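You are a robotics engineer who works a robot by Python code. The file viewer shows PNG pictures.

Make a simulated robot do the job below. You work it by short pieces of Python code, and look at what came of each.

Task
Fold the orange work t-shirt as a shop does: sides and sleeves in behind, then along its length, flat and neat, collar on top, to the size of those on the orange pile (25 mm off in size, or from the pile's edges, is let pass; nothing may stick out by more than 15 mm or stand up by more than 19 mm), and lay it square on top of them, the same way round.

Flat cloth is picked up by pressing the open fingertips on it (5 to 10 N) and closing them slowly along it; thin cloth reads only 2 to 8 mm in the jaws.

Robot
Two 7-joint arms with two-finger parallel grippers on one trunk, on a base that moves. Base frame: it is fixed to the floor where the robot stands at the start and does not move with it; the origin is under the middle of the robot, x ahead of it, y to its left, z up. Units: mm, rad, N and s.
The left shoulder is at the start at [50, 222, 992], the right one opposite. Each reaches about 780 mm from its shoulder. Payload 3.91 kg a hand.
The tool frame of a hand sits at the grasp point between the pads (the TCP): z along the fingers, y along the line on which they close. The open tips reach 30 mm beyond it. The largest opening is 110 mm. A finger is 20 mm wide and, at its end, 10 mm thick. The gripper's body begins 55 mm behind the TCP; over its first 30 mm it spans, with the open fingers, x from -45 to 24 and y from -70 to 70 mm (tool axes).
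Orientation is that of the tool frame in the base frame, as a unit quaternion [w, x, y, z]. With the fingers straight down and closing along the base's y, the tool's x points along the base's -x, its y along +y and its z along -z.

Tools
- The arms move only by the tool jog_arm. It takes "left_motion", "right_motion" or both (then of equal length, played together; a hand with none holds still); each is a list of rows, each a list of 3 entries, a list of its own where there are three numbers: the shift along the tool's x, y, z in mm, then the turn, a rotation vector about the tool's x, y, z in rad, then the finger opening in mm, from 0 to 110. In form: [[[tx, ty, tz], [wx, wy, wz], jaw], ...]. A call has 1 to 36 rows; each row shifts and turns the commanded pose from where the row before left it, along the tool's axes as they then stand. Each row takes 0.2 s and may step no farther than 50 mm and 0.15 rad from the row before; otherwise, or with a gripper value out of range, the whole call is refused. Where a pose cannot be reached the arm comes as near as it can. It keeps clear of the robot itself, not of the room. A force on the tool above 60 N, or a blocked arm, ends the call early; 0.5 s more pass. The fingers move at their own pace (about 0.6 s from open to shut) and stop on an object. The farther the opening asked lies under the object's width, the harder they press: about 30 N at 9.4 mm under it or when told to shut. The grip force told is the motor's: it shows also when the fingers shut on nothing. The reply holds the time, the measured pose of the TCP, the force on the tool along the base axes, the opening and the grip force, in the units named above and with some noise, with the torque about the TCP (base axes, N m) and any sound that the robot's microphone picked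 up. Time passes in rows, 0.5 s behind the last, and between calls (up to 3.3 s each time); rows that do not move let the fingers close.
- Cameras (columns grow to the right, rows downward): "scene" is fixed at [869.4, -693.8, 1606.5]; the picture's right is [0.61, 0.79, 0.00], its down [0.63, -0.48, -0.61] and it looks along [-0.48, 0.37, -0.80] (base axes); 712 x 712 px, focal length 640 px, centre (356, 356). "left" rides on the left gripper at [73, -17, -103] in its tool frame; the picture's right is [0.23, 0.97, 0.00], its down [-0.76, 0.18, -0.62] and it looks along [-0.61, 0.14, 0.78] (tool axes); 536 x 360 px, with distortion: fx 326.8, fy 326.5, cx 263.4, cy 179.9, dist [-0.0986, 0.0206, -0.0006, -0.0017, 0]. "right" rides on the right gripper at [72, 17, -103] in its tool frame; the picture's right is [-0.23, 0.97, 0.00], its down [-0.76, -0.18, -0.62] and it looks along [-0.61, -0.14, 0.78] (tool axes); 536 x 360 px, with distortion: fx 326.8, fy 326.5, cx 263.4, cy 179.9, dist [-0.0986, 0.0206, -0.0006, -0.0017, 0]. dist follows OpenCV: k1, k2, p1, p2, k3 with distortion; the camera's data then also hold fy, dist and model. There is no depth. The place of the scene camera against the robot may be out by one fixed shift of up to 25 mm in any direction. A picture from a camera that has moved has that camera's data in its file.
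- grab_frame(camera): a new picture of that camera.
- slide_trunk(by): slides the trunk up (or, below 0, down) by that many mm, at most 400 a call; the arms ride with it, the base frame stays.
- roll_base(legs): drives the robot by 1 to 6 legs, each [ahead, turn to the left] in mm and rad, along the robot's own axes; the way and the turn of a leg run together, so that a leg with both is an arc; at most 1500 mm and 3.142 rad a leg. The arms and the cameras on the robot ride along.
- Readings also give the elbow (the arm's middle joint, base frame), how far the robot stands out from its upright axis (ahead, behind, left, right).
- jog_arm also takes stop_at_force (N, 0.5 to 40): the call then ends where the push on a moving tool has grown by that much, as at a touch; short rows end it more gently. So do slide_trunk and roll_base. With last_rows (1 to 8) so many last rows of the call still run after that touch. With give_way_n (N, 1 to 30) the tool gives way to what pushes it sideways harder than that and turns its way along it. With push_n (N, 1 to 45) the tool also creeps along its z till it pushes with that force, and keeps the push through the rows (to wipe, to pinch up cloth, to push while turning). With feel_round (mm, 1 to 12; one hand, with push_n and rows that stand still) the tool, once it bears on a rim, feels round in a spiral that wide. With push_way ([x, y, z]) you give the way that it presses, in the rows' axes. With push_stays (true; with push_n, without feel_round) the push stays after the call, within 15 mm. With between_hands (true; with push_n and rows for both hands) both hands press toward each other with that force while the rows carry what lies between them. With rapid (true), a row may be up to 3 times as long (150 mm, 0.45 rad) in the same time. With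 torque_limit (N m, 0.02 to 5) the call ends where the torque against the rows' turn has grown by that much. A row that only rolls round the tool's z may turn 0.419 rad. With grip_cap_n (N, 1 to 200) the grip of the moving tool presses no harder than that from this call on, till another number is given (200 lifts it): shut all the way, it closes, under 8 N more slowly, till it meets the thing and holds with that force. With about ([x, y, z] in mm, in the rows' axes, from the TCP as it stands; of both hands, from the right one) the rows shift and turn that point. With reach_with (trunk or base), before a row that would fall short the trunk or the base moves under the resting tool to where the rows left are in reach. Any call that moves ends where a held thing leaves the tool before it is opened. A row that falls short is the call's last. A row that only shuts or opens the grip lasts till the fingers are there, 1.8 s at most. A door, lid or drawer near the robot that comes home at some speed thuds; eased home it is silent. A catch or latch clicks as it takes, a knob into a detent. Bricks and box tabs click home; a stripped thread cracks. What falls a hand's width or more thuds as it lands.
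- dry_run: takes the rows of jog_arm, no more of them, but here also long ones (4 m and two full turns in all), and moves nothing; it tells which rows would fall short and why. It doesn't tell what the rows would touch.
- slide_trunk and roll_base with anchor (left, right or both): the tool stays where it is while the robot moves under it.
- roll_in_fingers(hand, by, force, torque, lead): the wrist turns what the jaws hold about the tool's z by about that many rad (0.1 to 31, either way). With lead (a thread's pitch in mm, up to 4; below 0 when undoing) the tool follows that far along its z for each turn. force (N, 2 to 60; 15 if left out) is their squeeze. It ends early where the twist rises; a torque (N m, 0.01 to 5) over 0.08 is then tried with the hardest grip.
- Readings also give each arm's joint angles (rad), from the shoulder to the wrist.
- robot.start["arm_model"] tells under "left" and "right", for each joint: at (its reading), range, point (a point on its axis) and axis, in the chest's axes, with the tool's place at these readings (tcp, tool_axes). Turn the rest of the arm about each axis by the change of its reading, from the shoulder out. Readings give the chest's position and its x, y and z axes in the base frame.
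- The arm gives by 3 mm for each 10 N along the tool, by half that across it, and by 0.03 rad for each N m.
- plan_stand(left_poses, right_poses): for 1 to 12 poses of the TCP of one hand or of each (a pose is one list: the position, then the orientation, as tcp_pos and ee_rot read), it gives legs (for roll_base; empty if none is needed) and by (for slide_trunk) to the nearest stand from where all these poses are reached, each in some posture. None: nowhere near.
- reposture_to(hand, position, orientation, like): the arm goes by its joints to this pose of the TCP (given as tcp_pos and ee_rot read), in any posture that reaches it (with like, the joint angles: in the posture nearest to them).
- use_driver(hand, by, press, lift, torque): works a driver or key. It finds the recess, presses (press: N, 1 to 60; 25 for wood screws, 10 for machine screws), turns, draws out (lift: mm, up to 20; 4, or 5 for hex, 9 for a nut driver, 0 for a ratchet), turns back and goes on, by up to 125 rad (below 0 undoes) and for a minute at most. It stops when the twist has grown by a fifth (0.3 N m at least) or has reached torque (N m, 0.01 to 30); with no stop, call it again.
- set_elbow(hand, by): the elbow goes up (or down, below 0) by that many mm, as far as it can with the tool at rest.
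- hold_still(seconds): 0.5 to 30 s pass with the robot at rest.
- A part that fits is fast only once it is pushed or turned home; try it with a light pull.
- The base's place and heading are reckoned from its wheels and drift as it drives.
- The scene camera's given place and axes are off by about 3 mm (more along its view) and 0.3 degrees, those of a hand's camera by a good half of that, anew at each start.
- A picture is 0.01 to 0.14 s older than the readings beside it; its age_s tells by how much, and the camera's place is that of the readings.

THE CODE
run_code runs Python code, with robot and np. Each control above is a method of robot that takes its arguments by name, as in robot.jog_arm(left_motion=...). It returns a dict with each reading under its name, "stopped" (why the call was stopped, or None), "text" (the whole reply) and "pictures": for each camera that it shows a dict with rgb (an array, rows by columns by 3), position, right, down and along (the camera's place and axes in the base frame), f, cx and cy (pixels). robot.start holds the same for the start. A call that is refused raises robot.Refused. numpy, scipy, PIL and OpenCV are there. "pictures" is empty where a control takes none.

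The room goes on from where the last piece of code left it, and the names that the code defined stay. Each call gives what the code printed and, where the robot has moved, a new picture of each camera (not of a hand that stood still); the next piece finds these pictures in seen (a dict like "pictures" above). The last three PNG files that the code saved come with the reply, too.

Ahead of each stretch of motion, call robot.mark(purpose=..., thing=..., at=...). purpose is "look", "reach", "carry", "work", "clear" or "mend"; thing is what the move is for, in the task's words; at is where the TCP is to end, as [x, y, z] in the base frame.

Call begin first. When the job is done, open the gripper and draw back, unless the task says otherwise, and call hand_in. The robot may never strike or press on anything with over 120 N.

Request:
begin()

```text
The code runs in /workdir/runs/start0.
clock: 0.0
left_tcp_pos: [276.8, -45.3, 1140.0]
left_ee_rot: [-0.001, -0.002, 1.0, -0.001]
left_force: [0.0, 0.0, 0.0]
left_wrist_torque: [0.0, 0.0, 0.0]
left_finger_gap: 109.9
left_finger_force: 0.0
left_joint angles: [2.69, 0.054, -1.766, 1.321, -0.459, 1.758, -1.876]
left_elbow: [184.0, 219.0, 1259.0]
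right_tcp_pos: [251.7, -381.4, 1069.9]
right_ee_rot: [0.0, 0.0, 1.0, 0.0]
right_force: [0.0, 0.0, 0.0]
right_wrist_torque: [0.0, 0.0, 0.0]
right_finger_gap: 109.9
right_finger_force: 0.1
right_joint angles: [0.442, 2.21, 0.101, 1.909, -0.789, 1.866, -2.796]
right_elbow: [-8.0, -460.0, 1163.0]
trunk travel left (down, up): [-234.0, 248.0]
robot x, y, heading: [-1.7, 2.5, 0.003]
stands out: [320.0, 290.0, 290.0, 530.0]
chest position: [-0.0, 0.0, 992.3]
chest axes: [[1.0, 0.0, 0.0], [0.0, 1.0, 0.0], [0.0, 0.0, 1.0]]
at 0 s; pictures: scene, right, left
```

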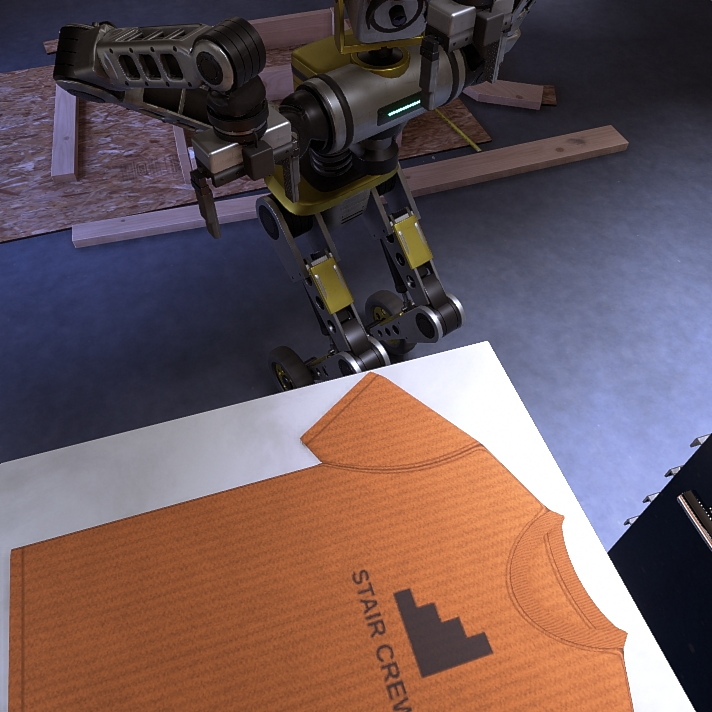

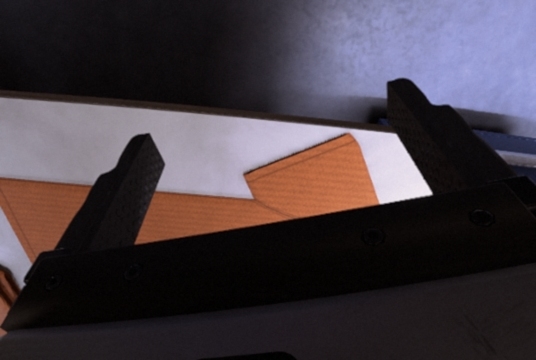

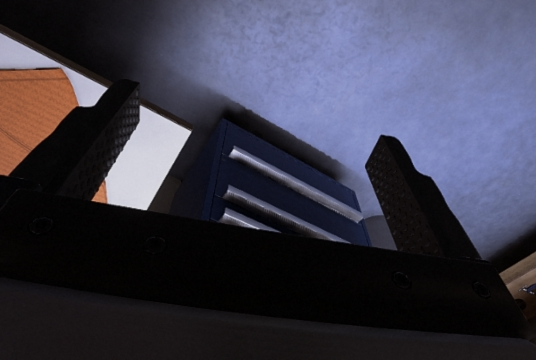

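```python
import numpy as np, cv2
from PIL import Image
s=robot.start
for k,v in s.items():
    if k not in('pictures','text'): print(k,v)
for k,p in s['pictures'].items():
    print(k,{a:b for a,b in p.items() if a!='rgb'})
for k,p in s['pictures'].items():
    im=p['rgb']
    im=(255*(im/255.)**0.6).astype(np.uint8)
    Image.fromarray(cv2.resize(im,None,fx=2,fy=2,interpolation=cv2.INTER_CUBIC)).save(f's_{k}.png')
```

```text
stopped None
clock 0.0
left_tcp_pos [276.8, -45.3, 1140.0]
left_ee_rot [-0.001, -0.002, 1.0, -0.001]
left_force [0.0, 0.0, 0.0]
left_wrist_torque [0.0, 0.0, 0.0]
left_finger_gap 109.9
left_finger_force 0.0
left_joint angles [2.69, 0.054, -1.766, 1.321, -0.459, 1.758, -1.876]
left_elbow [184.0, 219.0, 1259.0]
right_tcp_pos [251.7, -381.4, 1069.9]
right_ee_rot [0.0, 0.0, 1.0, 0.0]
right_force [0.0, 0.0, 0.0]
right_wrist_torque [0.0, 0.0, 0.0]
right_finger_gap 109.9
right_finger_force 0.1
right_joint angles [0.442, 2.21, 0.101, 1.909, -0.789, 1.866, -2.796]
right_elbow [-8.0, -460.0, 1163.0]
trunk travel left (down, up) [-234.0, 248.0]
robot x, y, heading [-1.7, 2.5, 0.003]
stands out [320.0, 290.0, 290.0, 530.0]
chest position [-0.0, 0.0, 992.3]
chest axes [[1.0, 0.0, 0.0], [0.0, 1.0, 0.0], [0.0, 0.0, 1.0]]
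arm_model {'left': {'at': [2.69043, 0.05376, -1.76575, 1.32174, -0.45972, 1.75667, -1.87605], 'range': [[-1.15192, 2.96706], [-0.40143, 2.56563], [-2.56563, 2.56563], [0.03491, 2.51327], [-2.86234, 2.86234], [-2.00713, 2.00713], [-3.00197, 3.00197]], 'point': [[50.0, 157.8, 0.0], [50.0, 222.2, 0.0], [88.9, 227.0, 80.2], [183.5, 218.7, 266.7], [218.5, 138.2, 301.4], [277.0, -45.1, 337.7], [276.9, -45.2, 282.7]], 'axis': [[0.0, -1.0, 0.0], [-0.8999, 0.0, 0.4361], [-0.4354, -0.0538, -0.8986], [0.8783, 0.1935, -0.4372], [-0.2986, 0.9362, -0.1856], [0.9528, 0.3036, -0.0013], [0.001, 0.0011, 1.0]], 'slides': [False, False, False, False, False, False, False], 'tcp': [276.8, -45.3, 147.7], 'tool_axes': [[-1.0, -0.0033, 0.001], [-0.0033, 1.0, -0.0011], [-0.001, -0.0011, -1.0]]}, 'right': {'at': [0.44139, 2.20924, 0.10158, 1.90974, -0.78889, 1.86628, -2.79672], 'range': [[-1.15192, 2.96706], [-0.40143, 2.56563], [-2.56563, 2.56563], [0.03491, 2.51327], [-2.86234, 2.86234], [-2.00713, 2.00713], [-3.00197, 3.00197]], 'point': [[50.0, -157.8, 0.0], [50.0, -222.2, 0.0], [27.3, -293.9, 48.1], [-8.5, -460.0, 170.3], [75.4, -444.9, 210.6], [251.7, -381.4, 267.6], [251.7, -381.4, 212.6]], 'axis': [[0.0, -1.0, 0.0], [-0.9042, 0.0, -0.4272], [-0.2546, -0.803, 0.5388], [-0.4329, 0.5929, 0.679], [0.9002, 0.324, 0.291], [-0.3387, 0.9409, 0.0002], [-0.0003, 0.0001, -1.0]], 'slides': [False, False, False, False, False, False, False], 'tcp': [251.7, -381.4, 77.6], 'tool_axes': [[-1.0, -0.0007, 0.0003], [-0.0007, 1.0, 0.0001], [-0.0003, 0.0001, -1.0]]}}
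scene {'position': array([ 869.4, -693.8, 1606.5]), 'right': array([0.607 , 0.7947, 0.    ]), 'down': array([ 0.6327, -0.4833, -0.6051]), 'along': array([-0.4809,  0.3673, -0.7961]), 'f': 639.7, 'cx': 356.0, 'cy': 356.0, 'age_s': 0.104}
right {'position': array([ 180.2, -365. , 1173.9]), 'right': array([2.273e-01, 9.738e-01, 1.000e-04]), 'down': array([ 0.7621, -0.178 ,  0.6225]), 'along': array([ 0.6062, -0.1415, -0.7827]), 'f': 326.8, 'cx': 263.4, 'cy': 179.9, 'fy': 326.5, 'dist': array([-0.0986,  0.0206, -0.0006, -0.0017,  0.    ]), 'model': 'radial', 'age_s': 0.09}
left {'position': array([ 204. ,  -62. , 1242.3]), 'right': array([-2.296e-01,  9.733e-01, -8.000e-04]), 'down': array([0.7621, 0.1803, 0.6218]), 'along': array([ 0.6054,  0.1422, -0.7832]), 'f': 326.8, 'cx': 263.4, 'cy': 179.9, 'fy': 326.5, 'dist': array([-0.0986,  0.0206, -0.0006, -0.0017,  0.    ]), 'model': 'radial', 'age_s': 0.09}
at 0 s; pictures: s_scene.png, s_right.png, s_left.png
```

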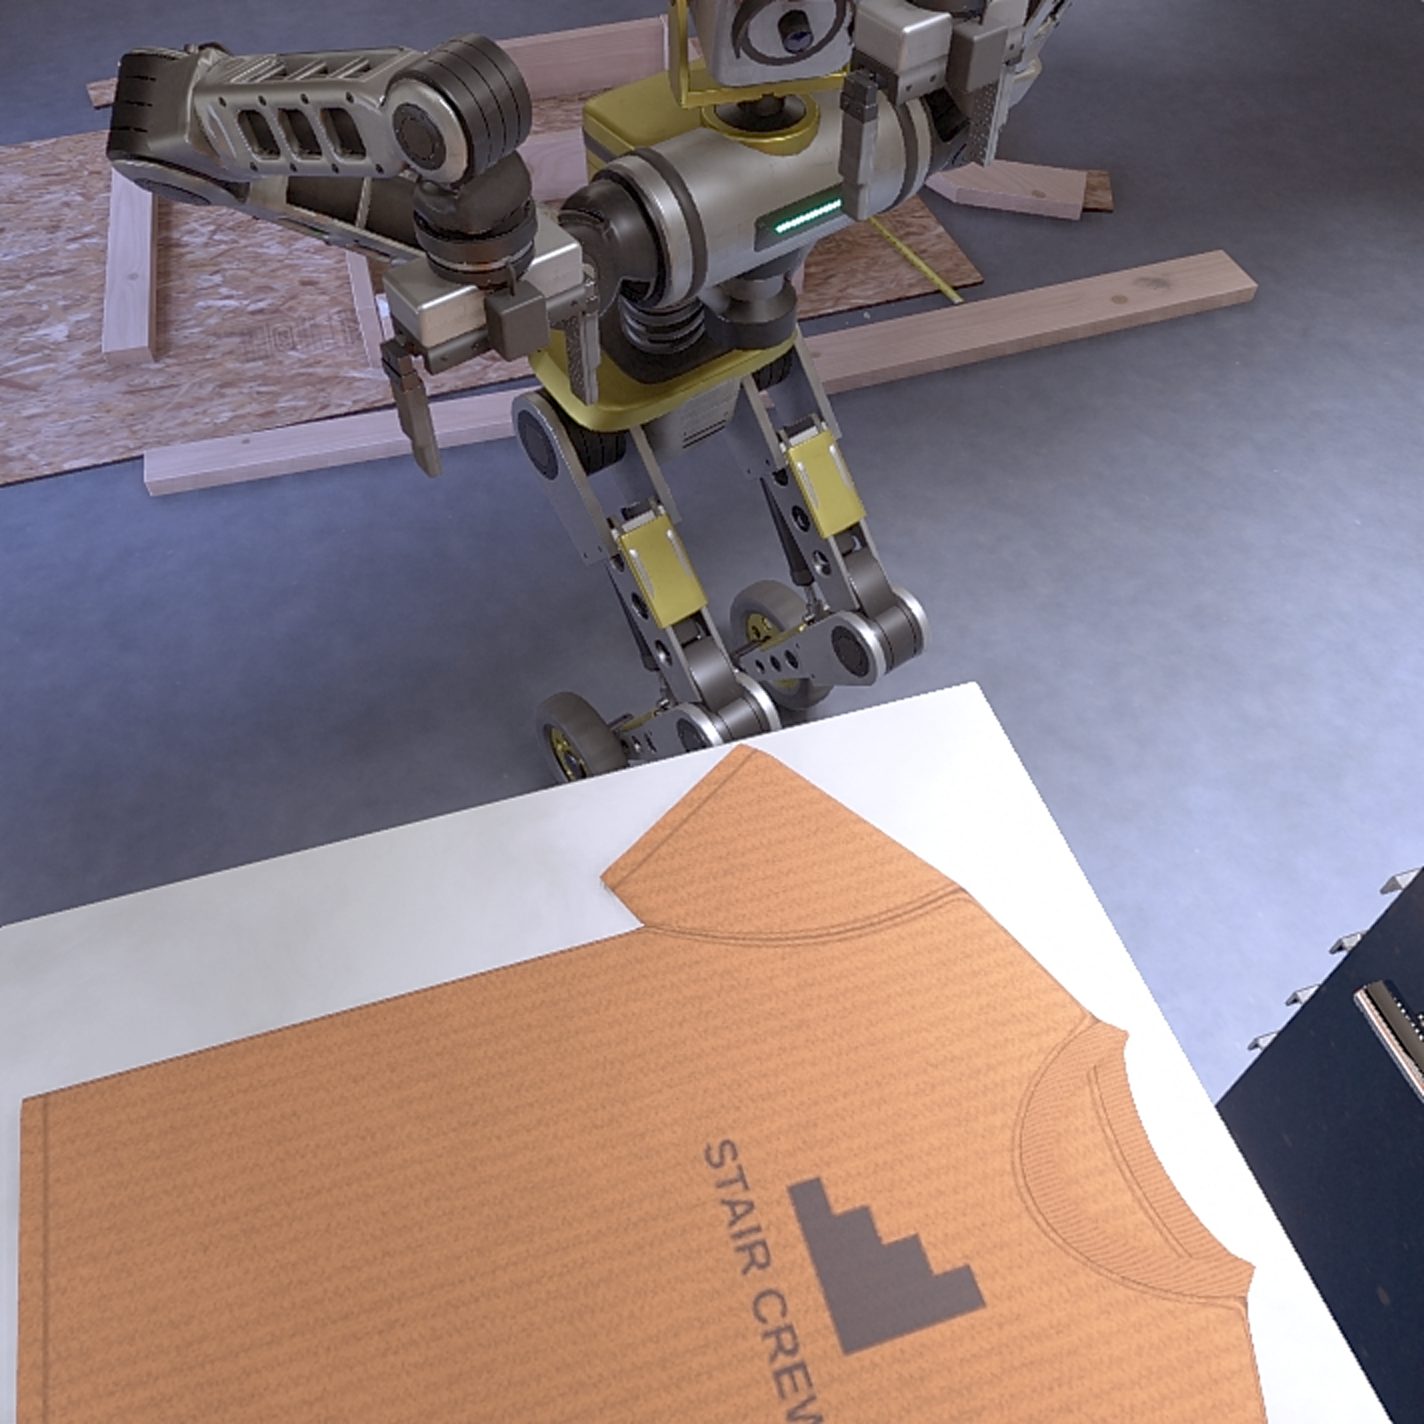

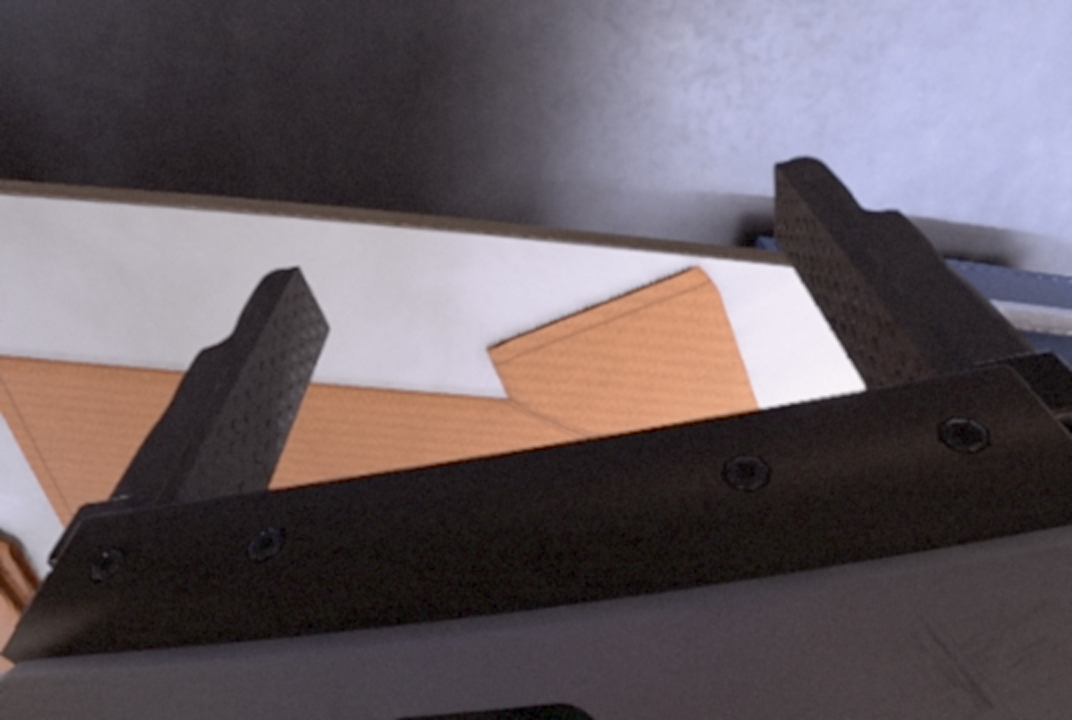

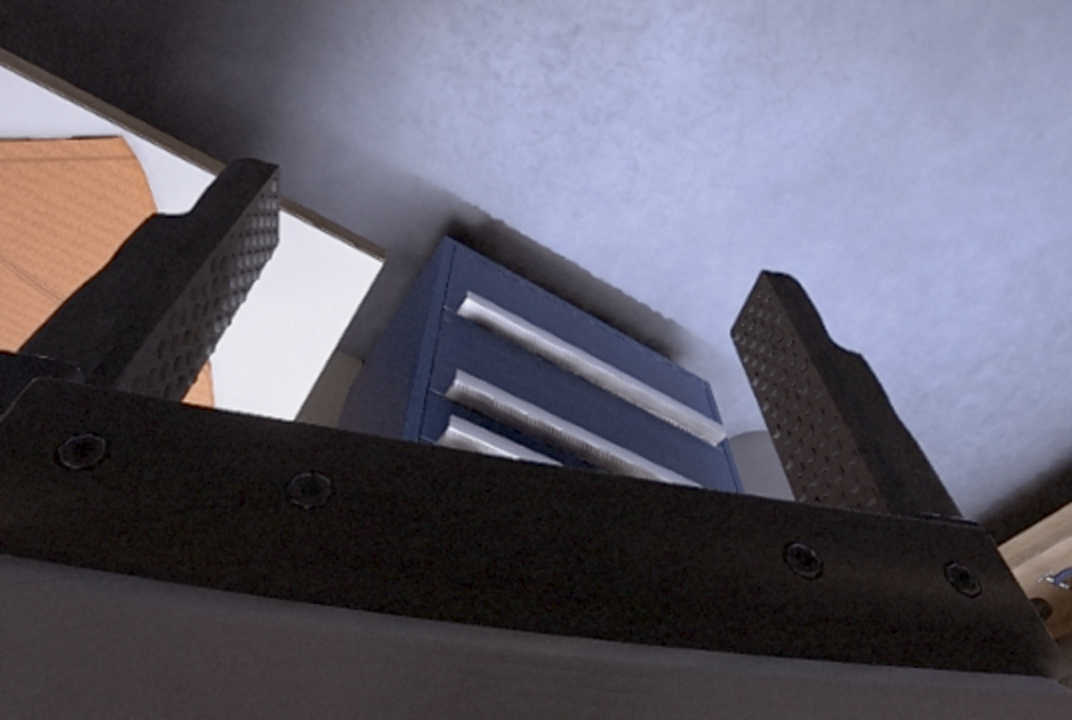

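```python
from scipy.spatial.transform import Rotation as Rot
def ray(p,u,v):
    if 'dist' in p:
        K=np.array([[p['f'],0,p['cx']],[0,p['fy'],p['cy']],[0,0,1]])
        x,y=cv2.undistortPoints(np.array([[[u,v]]],float),K,np.array(p['dist']))[0,0]
    else:
        x,y=(u-p['cx'])/p['f'],(v-p['cy'])/p['f']
    d=np.array(p['along'])+x*np.array(p['right'])+y*np.array(p['down'])
    return np.array(p['position'],float),d/np.linalg.norm(d)
def onz(p,u,v,z):
    o,d=ray(p,u,v); return o+d*(z-o[2])/d[2]
def tri(obs):
    A=np.zeros((3,3));b=np.zeros(3);rs=[]
    for p,u,v in obs:
        o,d=ray(p,u,v);M=np.eye(3)-np.outer(d,d);A+=M;b+=M@o;rs.append((o,M))
    X=np.linalg.solve(A,b)
    return X,[round(float(np.linalg.norm(M@(X-o))),1) for o,M in rs]
def proj(p,X):
    X=np.asarray(X,float)-np.array(p['position'])
    z=X@np.array(p['along']);x=X@np.array(p['right'])/z;y=X@np.array(p['down'])/z
    ok=z>1
    if 'dist' in p:
        k1,k2,p1,p2,k3=p['dist'];r2=x*x+y*y;ok=ok&(r2<1.6)
        f=1+k1*r2+k2*r2*r2
        x,y=x*f+2*p1*x*y+p2*(r2+2*x*x),y*f+p1*(r2+2*y*y)+2*p2*x*y
        u,v=p['f']*x+p['cx'],p['fy']*y+p['cy']
    else: u,v=p['f']*x+p['cx'],p['f']*y+p['cy']
    return np.where(ok,u,-1e4),np.where(ok,v,-1e4)
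P0=s['pictures']
for a,b in [((301,439.5),(244,174)),((372,372),(349,133)),((322,463),(254,199))]:
    print(tri([(P0['scene'],*a),(P0['right'],*b)]))
print(tri([(P0['scene'],487.5,341),(P0['left'],192,131)]))
print(tri([(P0['right'],349,133),(P0['left'],57,68.5)]))
```

```text
(array([ 453.93792129, -466.68743938,  793.57769598]), [8.5, 8.5])
(array([ 419.17209622, -310.27185572,  793.77930335]), [7.3, 7.3])
(array([ 503.71562295, -464.43919011,  794.68121867]), [8.8, 8.8])
(array([ 482.0997202 , -118.11964722,  784.41789613]), [6.1, 6.1])
(array([ 412.62754101, -305.72371877,  809.32730105]), [0.2, 0.2])
at 0 s; pictures: none, as the robot has not moved
```

```python
from scipy.optimize import least_squares
def shifted(p,sh):
    q=dict(p);q['position']=np.array(p['position'])+sh;return q
# zoom crops for accurate points
def crop(p,u,v,r=40,k=8,g=0.7):
    im=p['rgb'];im=(255*(im/255.)**g).astype(np.uint8)
    M=np.array([[k,0,-(u-r)*k],[0,k,-(v-r)*k]],float)
    return cv2.warpAffine(im,M,(2*r*k,2*r*k),flags=cv2.INTER_CUBIC)
def topview(ps,z,x0,x1,y0,y1,k=1.0,grid=50,g=0.8,name=None):
    # picture: up=+x, left=+y
    H=int((x1-x0)*k);W=int((y1-y0)*k)
    X=x1-(np.arange(H)+.5)/k;Y=y1-(np.arange(W)+.5)/k
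    XX,YY=np.meshgrid(X,Y,indexing='ij')
    Pw=np.stack([XX,YY,np.full_like(XX,z)],-1)
    out=np.zeros((H,W,3),np.uint8)
    for p in ps[::-1]:
        u,v=proj(p,Pw)
        h,w=p['rgb'].shape[:2]
        m=(u>=0)&(u<w-1)&(v>=0)&(v<h-1)
        im=cv2.remap(p['rgb'],u.astype(np.float32),v.astype(np.float32),cv2.INTER_CUBIC)
        out[m]=im[m]
    out=(255*(out/255.)**g).astype(np.uint8)
    if grid:
        o=out.copy()
        for x in np.arange(np.ceil(x0/grid)*grid,x1,grid):
            r=int((x1-x)*k);cv2.line(o,(0,r),(W,r),(0,255,255),1)
        for y in np.arange(np.ceil(y0/grid)*grid,y1,grid):
            c=int((y1-y)*k);cv2.line(o,(c,0),(c,H),(0,255,255),1)
        out=cv2.addWeighted(o,.3,out,.7,0)
        for x in np.arange(np.ceil(x0/grid)*grid,x1,grid):
            cv2.putText(out,str(int(x)),(2,int((x1-x)*k)-2),0,.4,(0,255,0),1)
        for y in np.arange(np.ceil(y0/grid)*grid,y1,grid):
            cv2.putText(out,str(int(y)),(int((y1-y)*k)+2,12),0,.4,(0,255,0),1)
    if name: Image.fromarray(out).save(name)
    return out
topview([P0['scene']],795,0,1300,-1300,200,k=0.9,grid=100,name='t1.png')
topview([P0['right']],800,0,1300,-1300,200,k=0.9,grid=100,name='t2.png')
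a=np.hstack([crop(P0['scene'],215,225,40,6),crop(P0['scene'],295,185,40,6),crop(P0['scene'],430,95,40,6)])
Image.fromarray(a).save('c.png')
for h in('left','right'):
    t=np.array(s[h+'_tcp_pos'])
    for sg in(-1,1):
        print(h,sg,proj(P0['scene'],t+[0,sg*60,-30]))
```

```text
left -1 (array(433.05275328), array(99.85773758))
left 1 (array(494.30695854), array(72.41388329))
right -1 (array(223.34619431), array(226.69946055))
right 1 (array(298.89240757), array(191.21429445))
at 0 s; pictures: t1.png, t2.png, c.png
```

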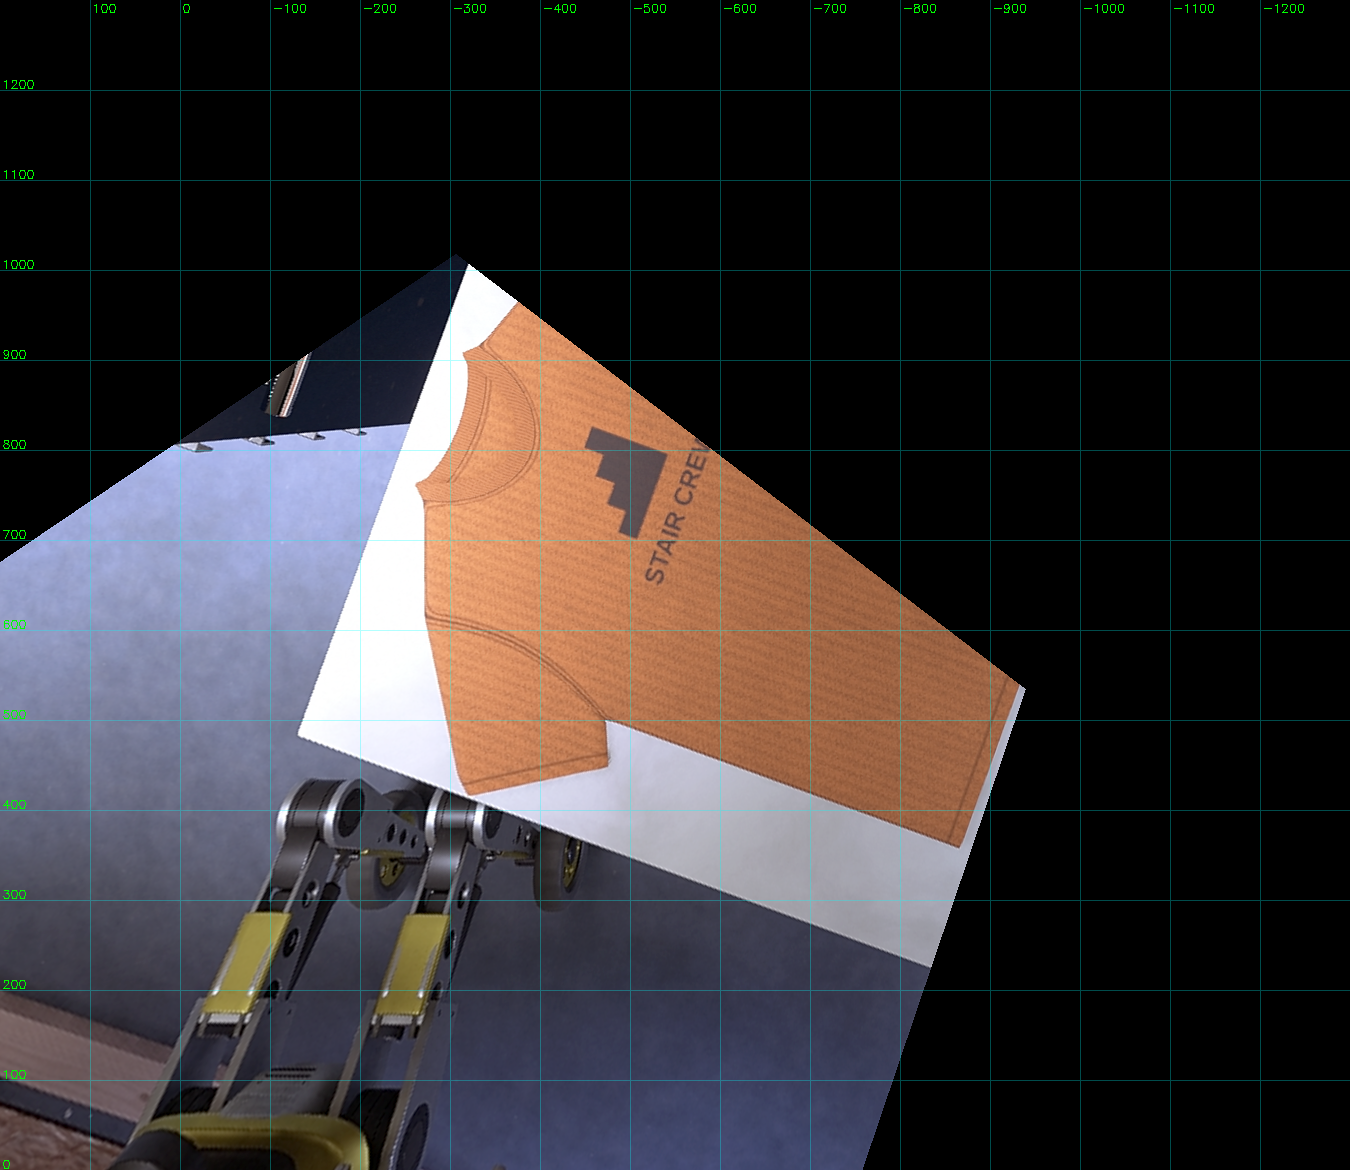

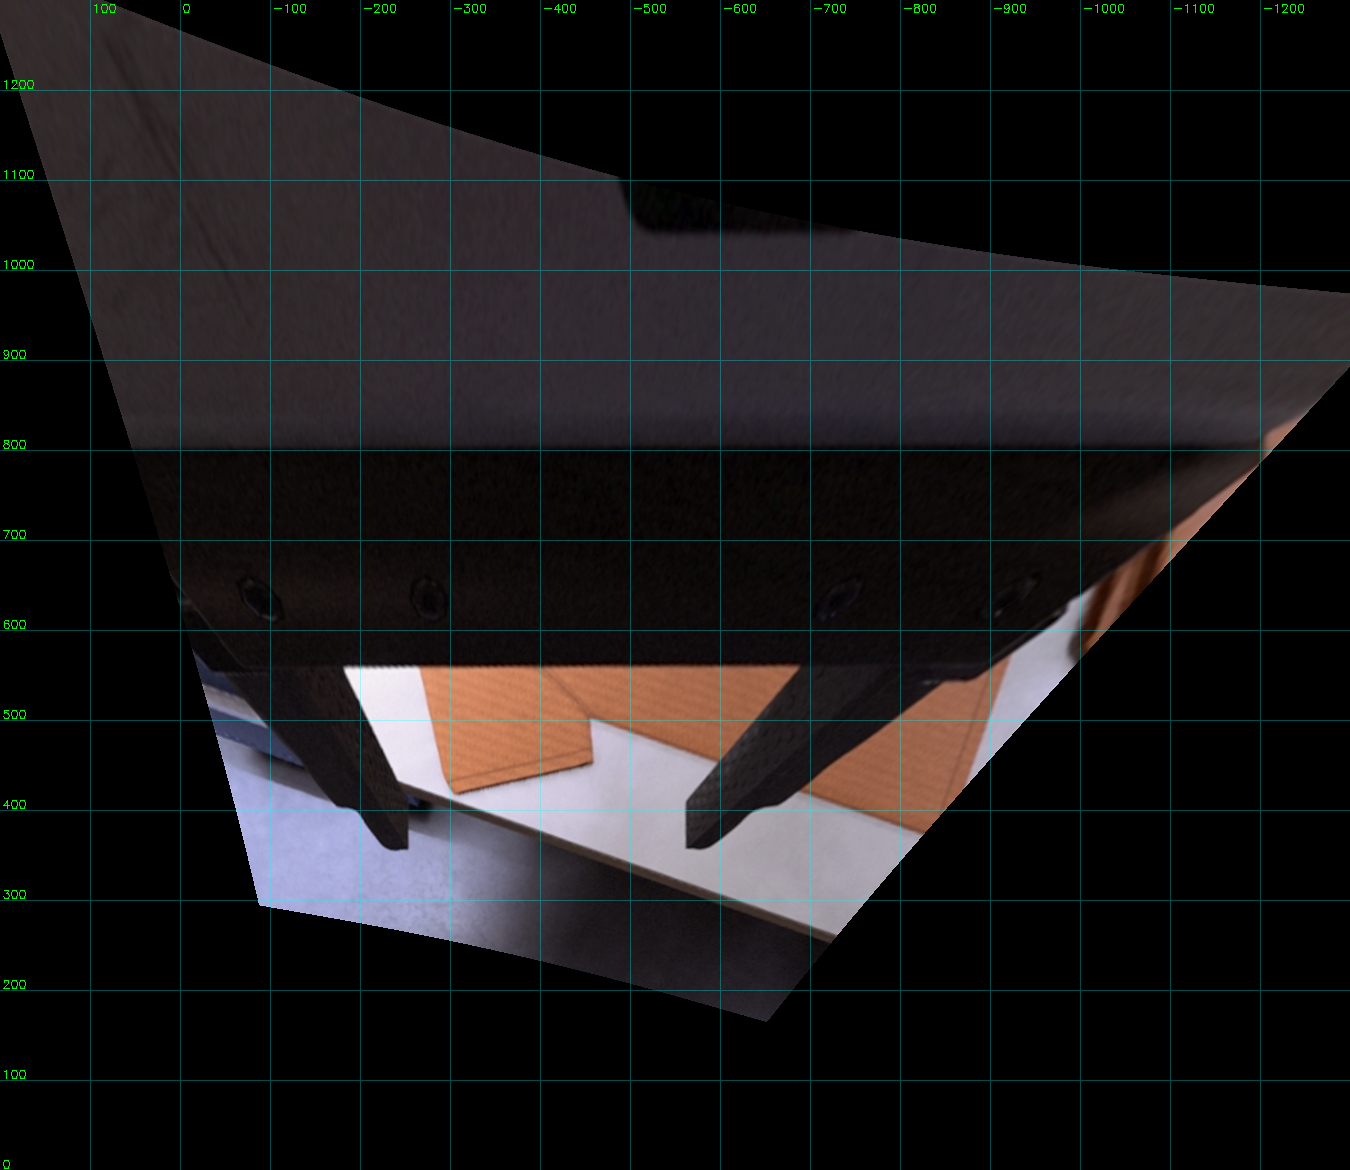

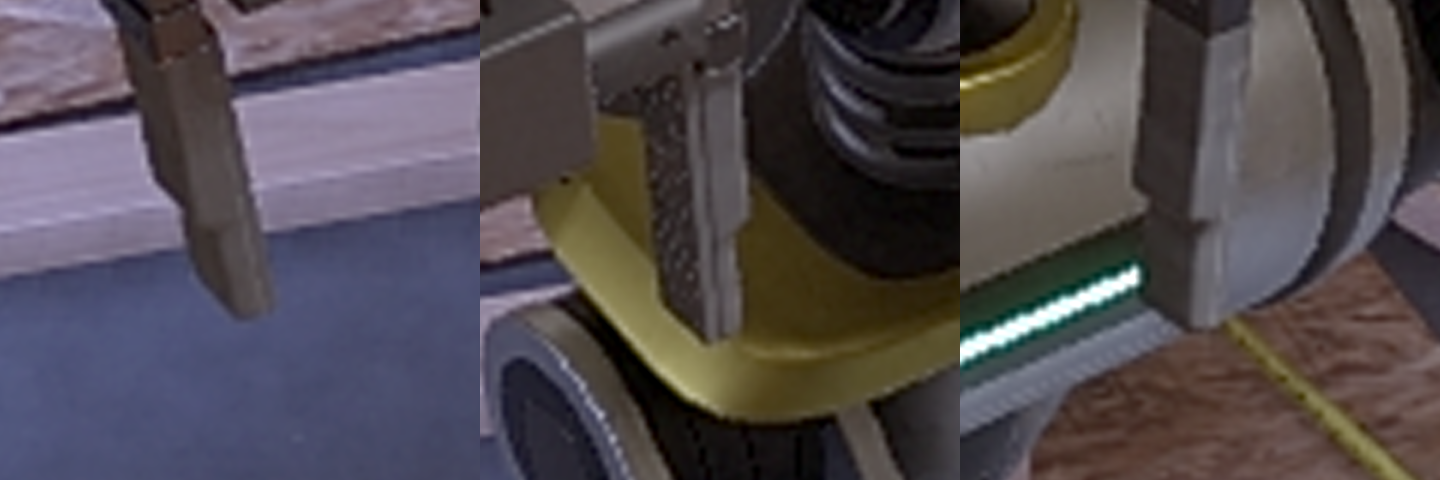

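```python
import time
# scene-camera shift from fingertips and shared table points
sc=P0['scene']
tips=[(np.array(s['right_tcp_pos'])+[10,-60,-30],(175+250/6,185+318/6)),
      (np.array(s['right_tcp_pos'])+[10,60,-30],(255+(720-480)/6,145+340/6)),
      (np.array(s['left_tcp_pos'])+[10,-60,-30],(390+(1205-960)/6,55+326/6))]
pairs=[((301,439.5),'right',(244,174)),((372,372),'right',(349,133)),((322,463),'right',(254,199)),((487.5,341),'left',(192,131)),((372,372),'left',(57,68.5))]
def res(x):
    q=shifted(sc,x[:3]);r=[]
    for X,(u,v) in tips:
        a,b=proj(q,X);r+=[(a-u)*1.5,(b-v)*1.5]
    for a,h,b in pairs:
        r+=list((onz(q,*a,x[3])-onz(P0[h],*b,x[3]))[:2])
    return np.array(r+list(x[:3]/12.))
o=least_squares(res,[0,0,0,800]);print(o.x,np.round(o.fun,1))
SH=o.x[:3];ZT=o.x[3]
q=shifted(sc,SH)
C=onz(q,487.5,341,ZT);E=onz(q,0,463,ZT);F=onz(q,697,712,ZT)
eb=(C-E)/np.linalg.norm(C-E);ea=np.array([eb[1],-eb[0],0]);print(C,ea,eb,np.arctan2(ea[1],ea[0]),(F-C)@eb)
def tab(X): X=np.asarray(X,float);return np.array([(X-C)@ea,(X-C)@eb,X[2]])
for n,uv in dict(hem=(11,549),hem2=(8.5,711),armpit=(322,463),sl_lo=(301,439.5),sl_hi=(372,372),sl_hi2=(384,376),shoulder=(484,445),neck=(549,510),col1=(564,516),col2=(627.5,634),neck2=(623,652),sh2=(633,711)).items():
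    print(n,np.round(tab(onz(q,*uv,ZT)),1))
print(tab([0,0,0]))
im=P0['right']['rgb'];Image.fromarray(cv2.resize((255*np.clip(im/120.,0,1)**0.5).astype(np.uint8),None,fx=2,fy=2)).save('c.png')
```

```text
[-6.46528593e+00  1.87491598e+01 -6.18589038e-01  8.02046509e+02] [ 0.6  1.7 -1.1  1.1 -0.  -0.1 -2.2 -1.5  0.2  1.1 -3.2 -1.6  5.9 -6.3
  0.8  6.5 -0.5  1.6 -0.1]
[ 481.57579017 -117.85888366  802.04650872] [ 0.93810304 -0.3463563   0.        ] [0.3463563  0.93810304 0.        ] -0.3536841926457387 4.696516388113277
hem [ 134.  -725.8  802. ]
hem2 [ 326.4 -725.2  802. ]
armpit [ 132.7 -311.8  802. ]
sl_lo [  87.5 -330.7  802. ]
sl_hi [   3.8 -196.4  802. ]
sl_hi2 [  16.5 -181.   802. ]
shoulder [173.  -83.2 802. ]
neck [289.2 -40.7 802. ]
col1 [302.7 -25.6 802. ]
col2 [457.5 -24.9 802. ]
neck2 [473.4 -40.6 802. ]
sh2 [530.4 -62.6 802. ]
[-492.58887941  -56.23303315    0.        ]
at 0 s; pictures: c.png
```

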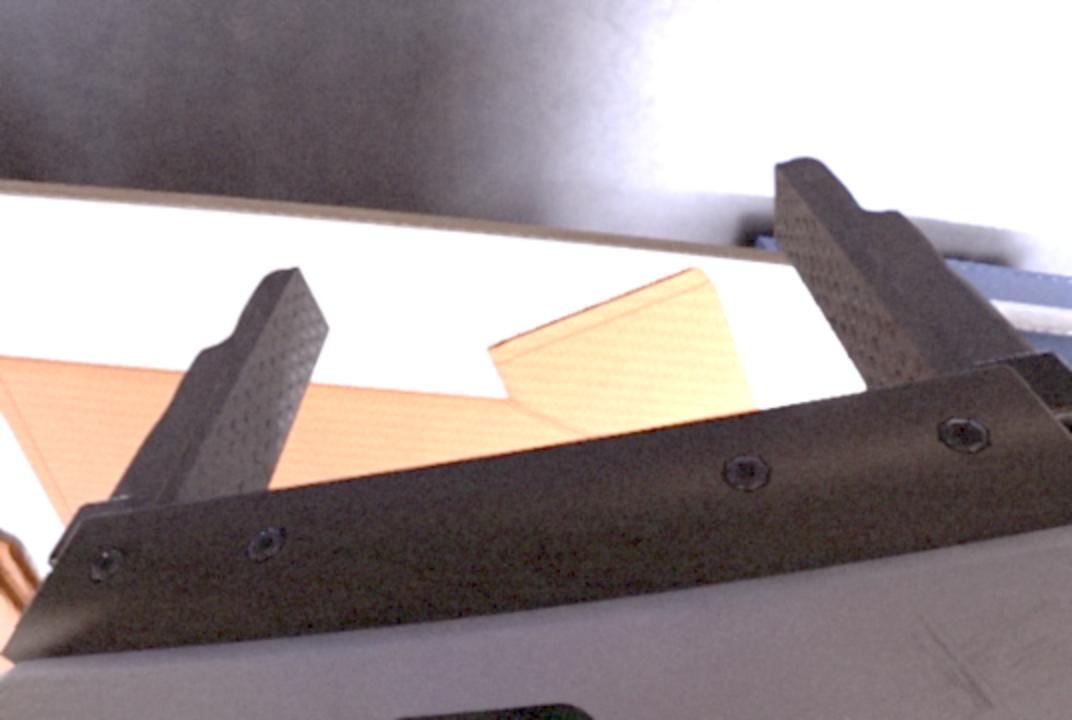

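```python
AM=s['arm_model']
def fk(h,q):
    m=AM[h];R=np.eye(3);t=np.zeros(3);pts=[]
    for i in range(7):
        p=np.array(m['point'][i]);ax=np.array(m['axis'][i]);ax=ax/np.linalg.norm(ax)
        pts.append(R@p+t)
        Ri=Rot.from_rotvec(ax*(q[i]-m['at'][i])).as_matrix()
        t=R@(p-Ri@p)+t;R=R@Ri
    return R@np.array(m['tcp'])+t,R@np.array(m['tool_axes']).T,pts
def ik(h,p,Rm,q0,w=0.02):
    lo,hi=np.array(AM[h]['range']).T
    q0=np.clip(q0,lo+.021,hi-.021)
    def r(q):
        a,b,_=fk(h,q);return np.r_[(a-p),200*Rot.from_matrix(b@Rm.T).as_rotvec(),w*50*(q-q0)]
    o=least_squares(r,q0,bounds=(lo+.02,hi-.02),max_nfev=60)
    return o.x,np.linalg.norm(o.fun[:3]),np.linalg.norm(o.fun[3:6])/200
def Rtool(yaw,tilt=0,lean=0):
    # table axes (a,b,z). yaw=0: tool x=-a,y=+b. yaw is ccw from above. tilt: fingers point toward +a; lean: fingers point toward +b
    R0=np.diag([-1.,1,-1])
    return Rot.from_rotvec([lean,0,0]).as_matrix()@Rot.from_rotvec([0,-tilt,0]).as_matrix()@Rot.from_rotvec([0,0,yaw]).as_matrix()@R0
for sa in(-250,-200):
  for cz in (992,1090):
    for h,b,yaw in(('left',-80,np.pi/2),('right',-710,-np.pi/2),('left',-80,-np.pi/2),('right',-710,np.pi/2)):
        q=np.array(AM[h]['at']);out=[]
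        for (a,z,yw,t) in [(150,1000,yaw/2,0),(245,900,yaw,0),(245,832,yaw,0),(310,1110,yaw,0),(35,830,yaw,.5),(315,832,yaw,0),(35,1110,yaw,0),(315,830,yaw,-.5)]:
            q,e,er=ik(h,np.array([a-sa,b+395,z-cz]),Rtool(yw,t),q)
            out.append((round(e),round(er,2),round(q[6],1)))
        print(sa,cz,h,round(yaw,1),out)
```

```text
-250 992 left 1.6 [(0, np.float64(0.0), np.float64(-1.8)), (0, np.float64(0.0), np.float64(-1.2)), (0, np.float64(0.0), np.float64(-1.1)), (9, np.float64(0.04), np.float64(-1.7)), (29, np.float64(0.13), np.float64(-0.9)), (0, np.float64(0.0), np.float64(-1.2)), (16, np.float64(0.04), np.float64(-0.8)), (15, np.float64(0.07), np.float64(-1.7))]
-250 992 right -1.6 [(0, np.float64(0.0), np.float64(-2.1)), (0, np.float64(0.0), np.float64(-1.3)), (0, np.float64(0.0), np.float64(-1.2)), (31, np.float64(0.14), np.float64(-1.3)), (29, np.float64(0.13), np.float64(-0.9)), (2, np.float64(0.01), np.float64(-1.3)), (0, np.float64(0.0), np.float64(-0.9)), (51, np.float64(0.24), np.float64(-1.3))]
-250 992 left -1.6 [(20, np.float64(0.13), np.float64(-3.0)), (76, np.float64(0.71), np.float64(-3.0)), (67, np.float64(0.63), np.float64(-3.0)), (136, np.float64(0.93), np.float64(-3.0)), (75, np.float64(0.36), np.float64(-3.0)), (67, np.float64(0.72), np.float64(-3.0)), (99, np.float64(0.46), np.float64(-3.0)), (140, np.float64(0.95), np.float64(-3.0))]
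-250 992 right 1.6 [(20, np.float64(0.14), np.float64(-3.0)), (61, np.float64(0.67), np.float64(-3.0)), (50, np.float64(0.57), np.float64(-3.0)), (94, np.float64(1.07), np.float64(-3.0)), (39, np.float64(0.13), np.float64(-3.0)), (54, np.float64(0.65), np.float64(-3.0)), (99, np.float64(0.46), np.float64(-3.0)), (91, np.float64(1.07), np.float64(-3.0))]
-250 1090 left 1.6 [(0, np.float64(0.0), np.float64(-1.7)), (0, np.float64(0.0), np.float64(-1.1)), (0, np.float64(0.0), np.float64(-1.1)), (0, np.float64(0.0), np.float64(-1.4)), (20, np.float64(0.07), np.float64(-0.7)), (0, np.float64(0.0), np.float64(-1.2)), (0, np.float64(0.0), np.float64(-0.7)), (18, np.float64(0.08), np.float64(-1.7))]
-250 1090 right -1.6 [(0, np.float64(0.0), np.float64(-2.0)), (0, np.float64(0.0), np.float64(-1.2)), (0, np.float64(0.0), np.float64(-1.2)), (6, np.float64(0.03), np.float64(-1.3)), (21, np.float64(0.07), np.float64(-0.7)), (25, np.float64(0.09), np.float64(-1.3)), (0, np.float64(0.0), np.float64(-1.1)), (71, np.float64(0.32), np.float64(-1.4))]
-250 1090 left -1.6 [(17, np.float64(0.11), np.float64(-3.0)), (63, np.float64(0.6), np.float64(-3.0)), (54, np.float64(0.55), np.float64(-3.0)), (90, np.float64(0.92), np.float64(-3.0)), (56, np.float64(0.18), np.float64(-3.0)), (54, np.float64(0.63), np.float64(-3.0)), (87, np.float64(0.38), np.float64(-3.0)), (90, np.float64(0.99), np.float64(-3.0))]
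-250 1090 right 1.6 [(18, np.float64(0.14), np.float64(-3.0)), (45, np.float64(0.53), np.float64(-3.0)), (37, np.float64(0.45), np.float64(-3.0)), (78, np.float64(0.91), np.float64(-3.0)), (21, np.float64(0.07), np.float64(-3.0)), (46, np.float64(0.55), np.float64(-3.0)), (71, np.float64(0.84), np.float64(-2.3)), (68, np.float64(0.79), np.float64(-2.1))]
-200 992 left 1.6 [(0, np.float64(0.0), np.float64(-1.7)), (0, np.float64(0.0), np.float64(-1.0)), (0, np.float64(0.0), np.float64(-1.0)), (0, np.float64(0.0), np.float64(-1.4)), (49, np.float64(0.23), np.float64(-1.1)), (0, np.float64(0.0), np.float64(-1.1)), (40, np.float64(0.1), np.float64(-0.7)), (0, np.float64(0.0), np.float64(-1.4))]
-200 992 right -1.6 [(0, np.float64(0.0), np.float64(-2.0)), (0, np.float64(0.0), np.float64(-1.3)), (0, np.float64(0.0), np.float64(-1.2)), (9, np.float64(0.05), np.float64(-1.3)), (49, np.float64(0.23), np.float64(-1.1)), (0, np.float64(0.0), np.float64(-1.1)), (0, np.float64(0.0), np.float64(-0.9)), (26, np.float64(0.12), np.float64(-1.3))]
-200 992 left -1.6 [(13, np.float64(0.08), np.float64(-3.0)), (76, np.float64(0.65), np.float64(-3.0)), (67, np.float64(0.58), np.float64(-3.0)), (125, np.float64(0.84), np.float64(-3.0)), (97, np.float64(0.45), np.float64(-3.0)), (67, np.float64(0.66), np.float64(-3.0)), (97, np.float64(0.37), np.float64(-3.0)), (127, np.float64(0.86), np.float64(-3.0))]
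-200 992 right 1.6 [(13, np.float64(0.08), np.float64(-3.0)), (61, np.float64(0.62), np.float64(-3.0)), (48, np.float64(0.51), np.float64(-3.0)), (99, np.float64(1.03), np.float64(-3.0)), (55, np.float64(0.24), np.float64(-2.9)), (39, np.float64(0.55), np.float64(-2.3)), (63, np.float64(0.92), np.float64(-1.5)), (52, np.float64(0.79), np.float64(-2.0))]
-200 1090 left 1.6 [(0, np.float64(0.0), np.float64(-1.6)), (0, np.float64(0.0), np.float64(-1.0)), (0, np.float64(0.0), np.float64(-0.9)), (0, np.float64(0.0), np.float64(-1.2)), (41, np.float64(0.16), np.float64(-1.0)), (0, np.float64(0.0), np.float64(-1.1)), (9, np.float64(0.01), np.float64(-0.6)), (0, np.float64(0.0), np.float64(-1.5))]
-200 1090 right -1.6 [(0, np.float64(0.0), np.float64(-1.9)), (0, np.float64(0.0), np.float64(-1.2)), (0, np.float64(0.0), np.float64(-1.1)), (0, np.float64(0.0), np.float64(-1.3)), (41, np.float64(0.16), np.float64(-1.2)), (0, np.float64(0.0), np.float64(-1.2)), (0, np.float64(0.0), np.float64(-1.2)), (47, np.float64(0.22), np.float64(-1.3))]
-200 1090 left -1.6 [(9, np.float64(0.06), np.float64(-3.0)), (63, np.float64(0.55), np.float64(-3.0)), (54, np.float64(0.49), np.float64(-3.0)), (90, np.float64(0.87), np.float64(-3.0)), (85, np.float64(0.18), np.float64(-3.0)), (54, np.float64(0.57), np.float64(-3.0)), (83, np.float64(0.29), np.float64(-3.0)), (87, np.float64(0.91), np.float64(-3.0))]
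-200 1090 right 1.6 [(12, np.float64(0.09), np.float64(-3.0)), (42, np.float64(0.46), np.float64(-3.0)), (32, np.float64(0.37), np.float64(-3.0)), (80, np.float64(0.87), np.float64(-3.0)), (41, np.float64(0.17), np.float64(-3.0)), (39, np.float64(0.48), np.float64(-3.0)), (91, np.float64(0.88), np.float64(-2.3)), (53, np.float64(0.74), np.float64(-2.1))]
at 0 s; pictures: none, as the robot has not moved
```

```python
def legs_end(a,b,th,legs):
    for d,t in legs:
        c=d*(np.sin(t/2)/(t/2) if abs(t)>1e-6 else 1)
        a+=c*np.cos(th+t/2);b+=c*np.sin(th+t/2);th+=t
    return np.array([a,b,th])
TH=np.arctan2(ea[1],ea[0])
st=tab([-1.7,2.5,0]);th0=0.003-TH
f=lambda x:[[50,-th0-x[0]],[x[1],0],[80,x[0]]]
o=least_squares(lambda x:legs_end(st[0],st[1],th0,f(x))[:2]-[-230,-395],[1,300])
legs=[[float(a),float(b)] for a,b in f(o.x)];print(legs)
def base(t): return C*[1,1,0]+ea*t[0]+eb*t[1]+np.array([0,0,t[2]])
robot.mark(purpose="reach",thing="orange work t-shirt",at=[float(v) for v in base([22,-776,1140])])
r=robot.roll_base(legs=legs);print(r['text'])
if not r['stopped']:
    r=robot.slide_trunk(by=70);print(r['text'])
```

```text
[[50.0, -1.4263561312160349], [325.7038984885926, 0.0], [80.0, 1.0696719385702962]]
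clock: 8.4
left_tcp_pos: [380.9, -543.9, 1140.0]
left_ee_rot: [-0.001, 0.159, 0.987, -0.001]
left_force: [-0.7, 2.0, 0.0]
left_wrist_torque: [-0.3, -0.03, -0.18]
left_finger_gap: 109.9
left_finger_force: 0.0
left_joint angles: [2.69, 0.054, -1.765, 1.323, -0.461, 1.758, -1.874]
left_elbow: [377.0, -264.0, 1259.0]
right_tcp_pos: [250.2, -854.7, 1070.1]
right_ee_rot: [0.0, 0.161, 0.987, 0.0]
right_force: [2.0, 0.3, -0.6]
right_wrist_torque: [-0.01, 0.22, -0.08]
right_finger_gap: 109.9
right_finger_force: 0.1
right_joint angles: [0.442, 2.208, 0.103, 1.909, -0.789, 1.868, -2.794]
right_elbow: [-21.0, -847.0, 1162.0]
trunk travel left (down, up): [-234.0, 248.0]
robot x, y, heading: [134.2, -414.6, -0.326]
stands out: [320.0, 290.0, 290.0, 530.0]
chest position: [132.8, -413.3, 992.3]
chest axes: [[0.9484, -0.3172, 0.0002], [0.3172, 0.9484, 0.0001], [-0.0002, 0.0, 1.0]]
clock: 9.8
left_tcp_pos: [381.7, -543.8, 1209.3]
left_ee_rot: [-0.001, 0.159, 0.987, -0.001]
left_force: [-0.9, 0.1, -0.1]
left_wrist_torque: [0.01, -0.16, -0.19]
left_finger_gap: 109.9
left_finger_force: 0.1
left_joint angles: [2.69, 0.056, -1.766, 1.325, -0.461, 1.756, -1.874]
left_elbow: [377.0, -264.0, 1329.0]
right_tcp_pos: [250.9, -854.8, 1139.3]
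right_ee_rot: [0.0, 0.161, 0.987, 0.0]
right_force: [0.3, 0.8, -1.2]
right_wrist_torque: [-0.09, -0.01, -0.07]
right_finger_gap: 109.9
right_finger_force: 0.0
right_joint angles: [0.442, 2.206, 0.103, 1.911, -0.791, 1.868, -2.794]
right_elbow: [-21.0, -847.0, 1232.0]
trunk travel left (down, up): [-304.0, 178.0]
robot x, y, heading: [134.3, -414.7, -0.326]
stands out: [320.0, 290.0, 290.0, 530.0]
chest position: [133.1, -413.4, 1062.1]
chest axes: [[0.9485, -0.3169, -0.0001], [0.3169, 0.9485, 0.0001], [0.0001, -0.0001, 1.0]]
at 10 s; pictures: scene, right, left
```

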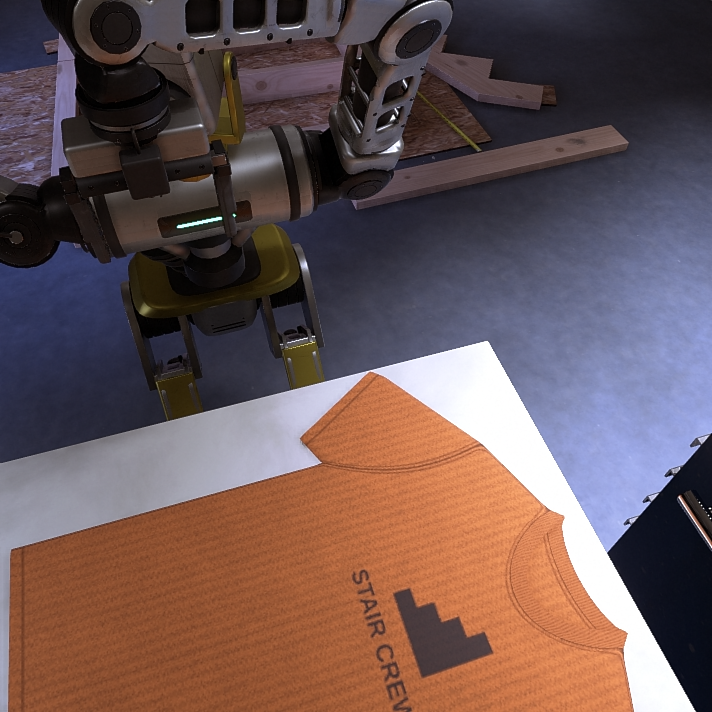

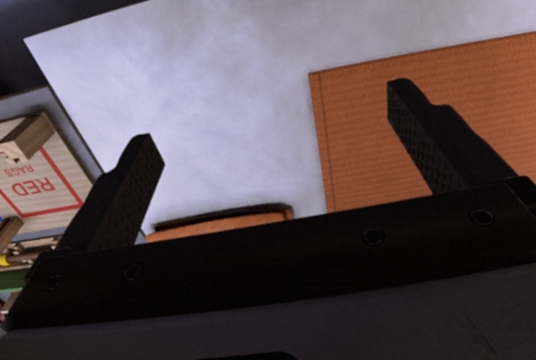

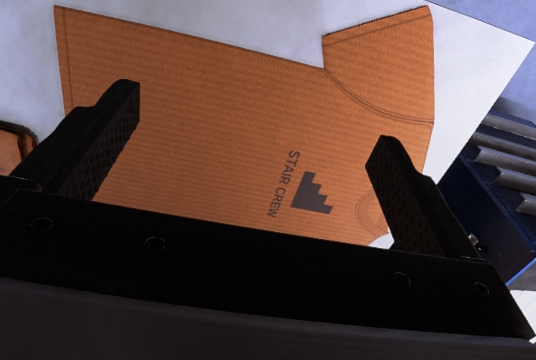

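```python
P1=seen;R1=r
L,Rr=P1['left'],P1['right']
a=np.hstack([crop(L,55,20,20,10),crop(L,323,50,20,10),crop(L,516,42,20,10),crop(L,428,20,20,10)])
b=np.hstack([crop(Rr,309,73,20,10),crop(Rr,24,38,20,10),crop(Rr,285,210,20,10),crop(Rr,155,228,20,10)])
Image.fromarray(np.vstack([a,b])).save('c.png')
print(tri([(L,55,5.5),(Rr,309,73)]))
for n,uv in dict(hem=(55,5.5),sl_lo=(322.5,35),armpit=(324,68),corner=(534.5,42),sl_hi=(427,5)).items(): print(n,np.round(tab(onz(L,*uv,802)),1))
for n,uv in dict(hem=(309,73),corner=(24,38),edge=(148,0),edge2=(103,175),p1=(291,206),p2=(152,221)).items(): print(n,np.round(tab(onz(Rr,*uv,802)),1))
```

```text
(array([ 358.82705092, -847.21981191,  802.27844458]), [0.7, 0.7])
hem [ 136.8 -726.7  802. ]
sl_lo [  81.1 -334.9  802. ]
armpit [ 128.1 -314.5  802. ]
corner [-10.7  -4.6 802. ]
sl_hi [  -3.  -203.2  802. ]
hem [ 138.3 -726.8  802. ]
corner [    8.4 -1093.5   802. ]
edge [   5.1 -909.4  802. ]
edge2 [  245.7 -1097.8   802. ]
p1 [ 381.8 -788.1  802. ]
p2 [  369.  -1058.3   802. ]
at 10 s; pictures: c.png
```

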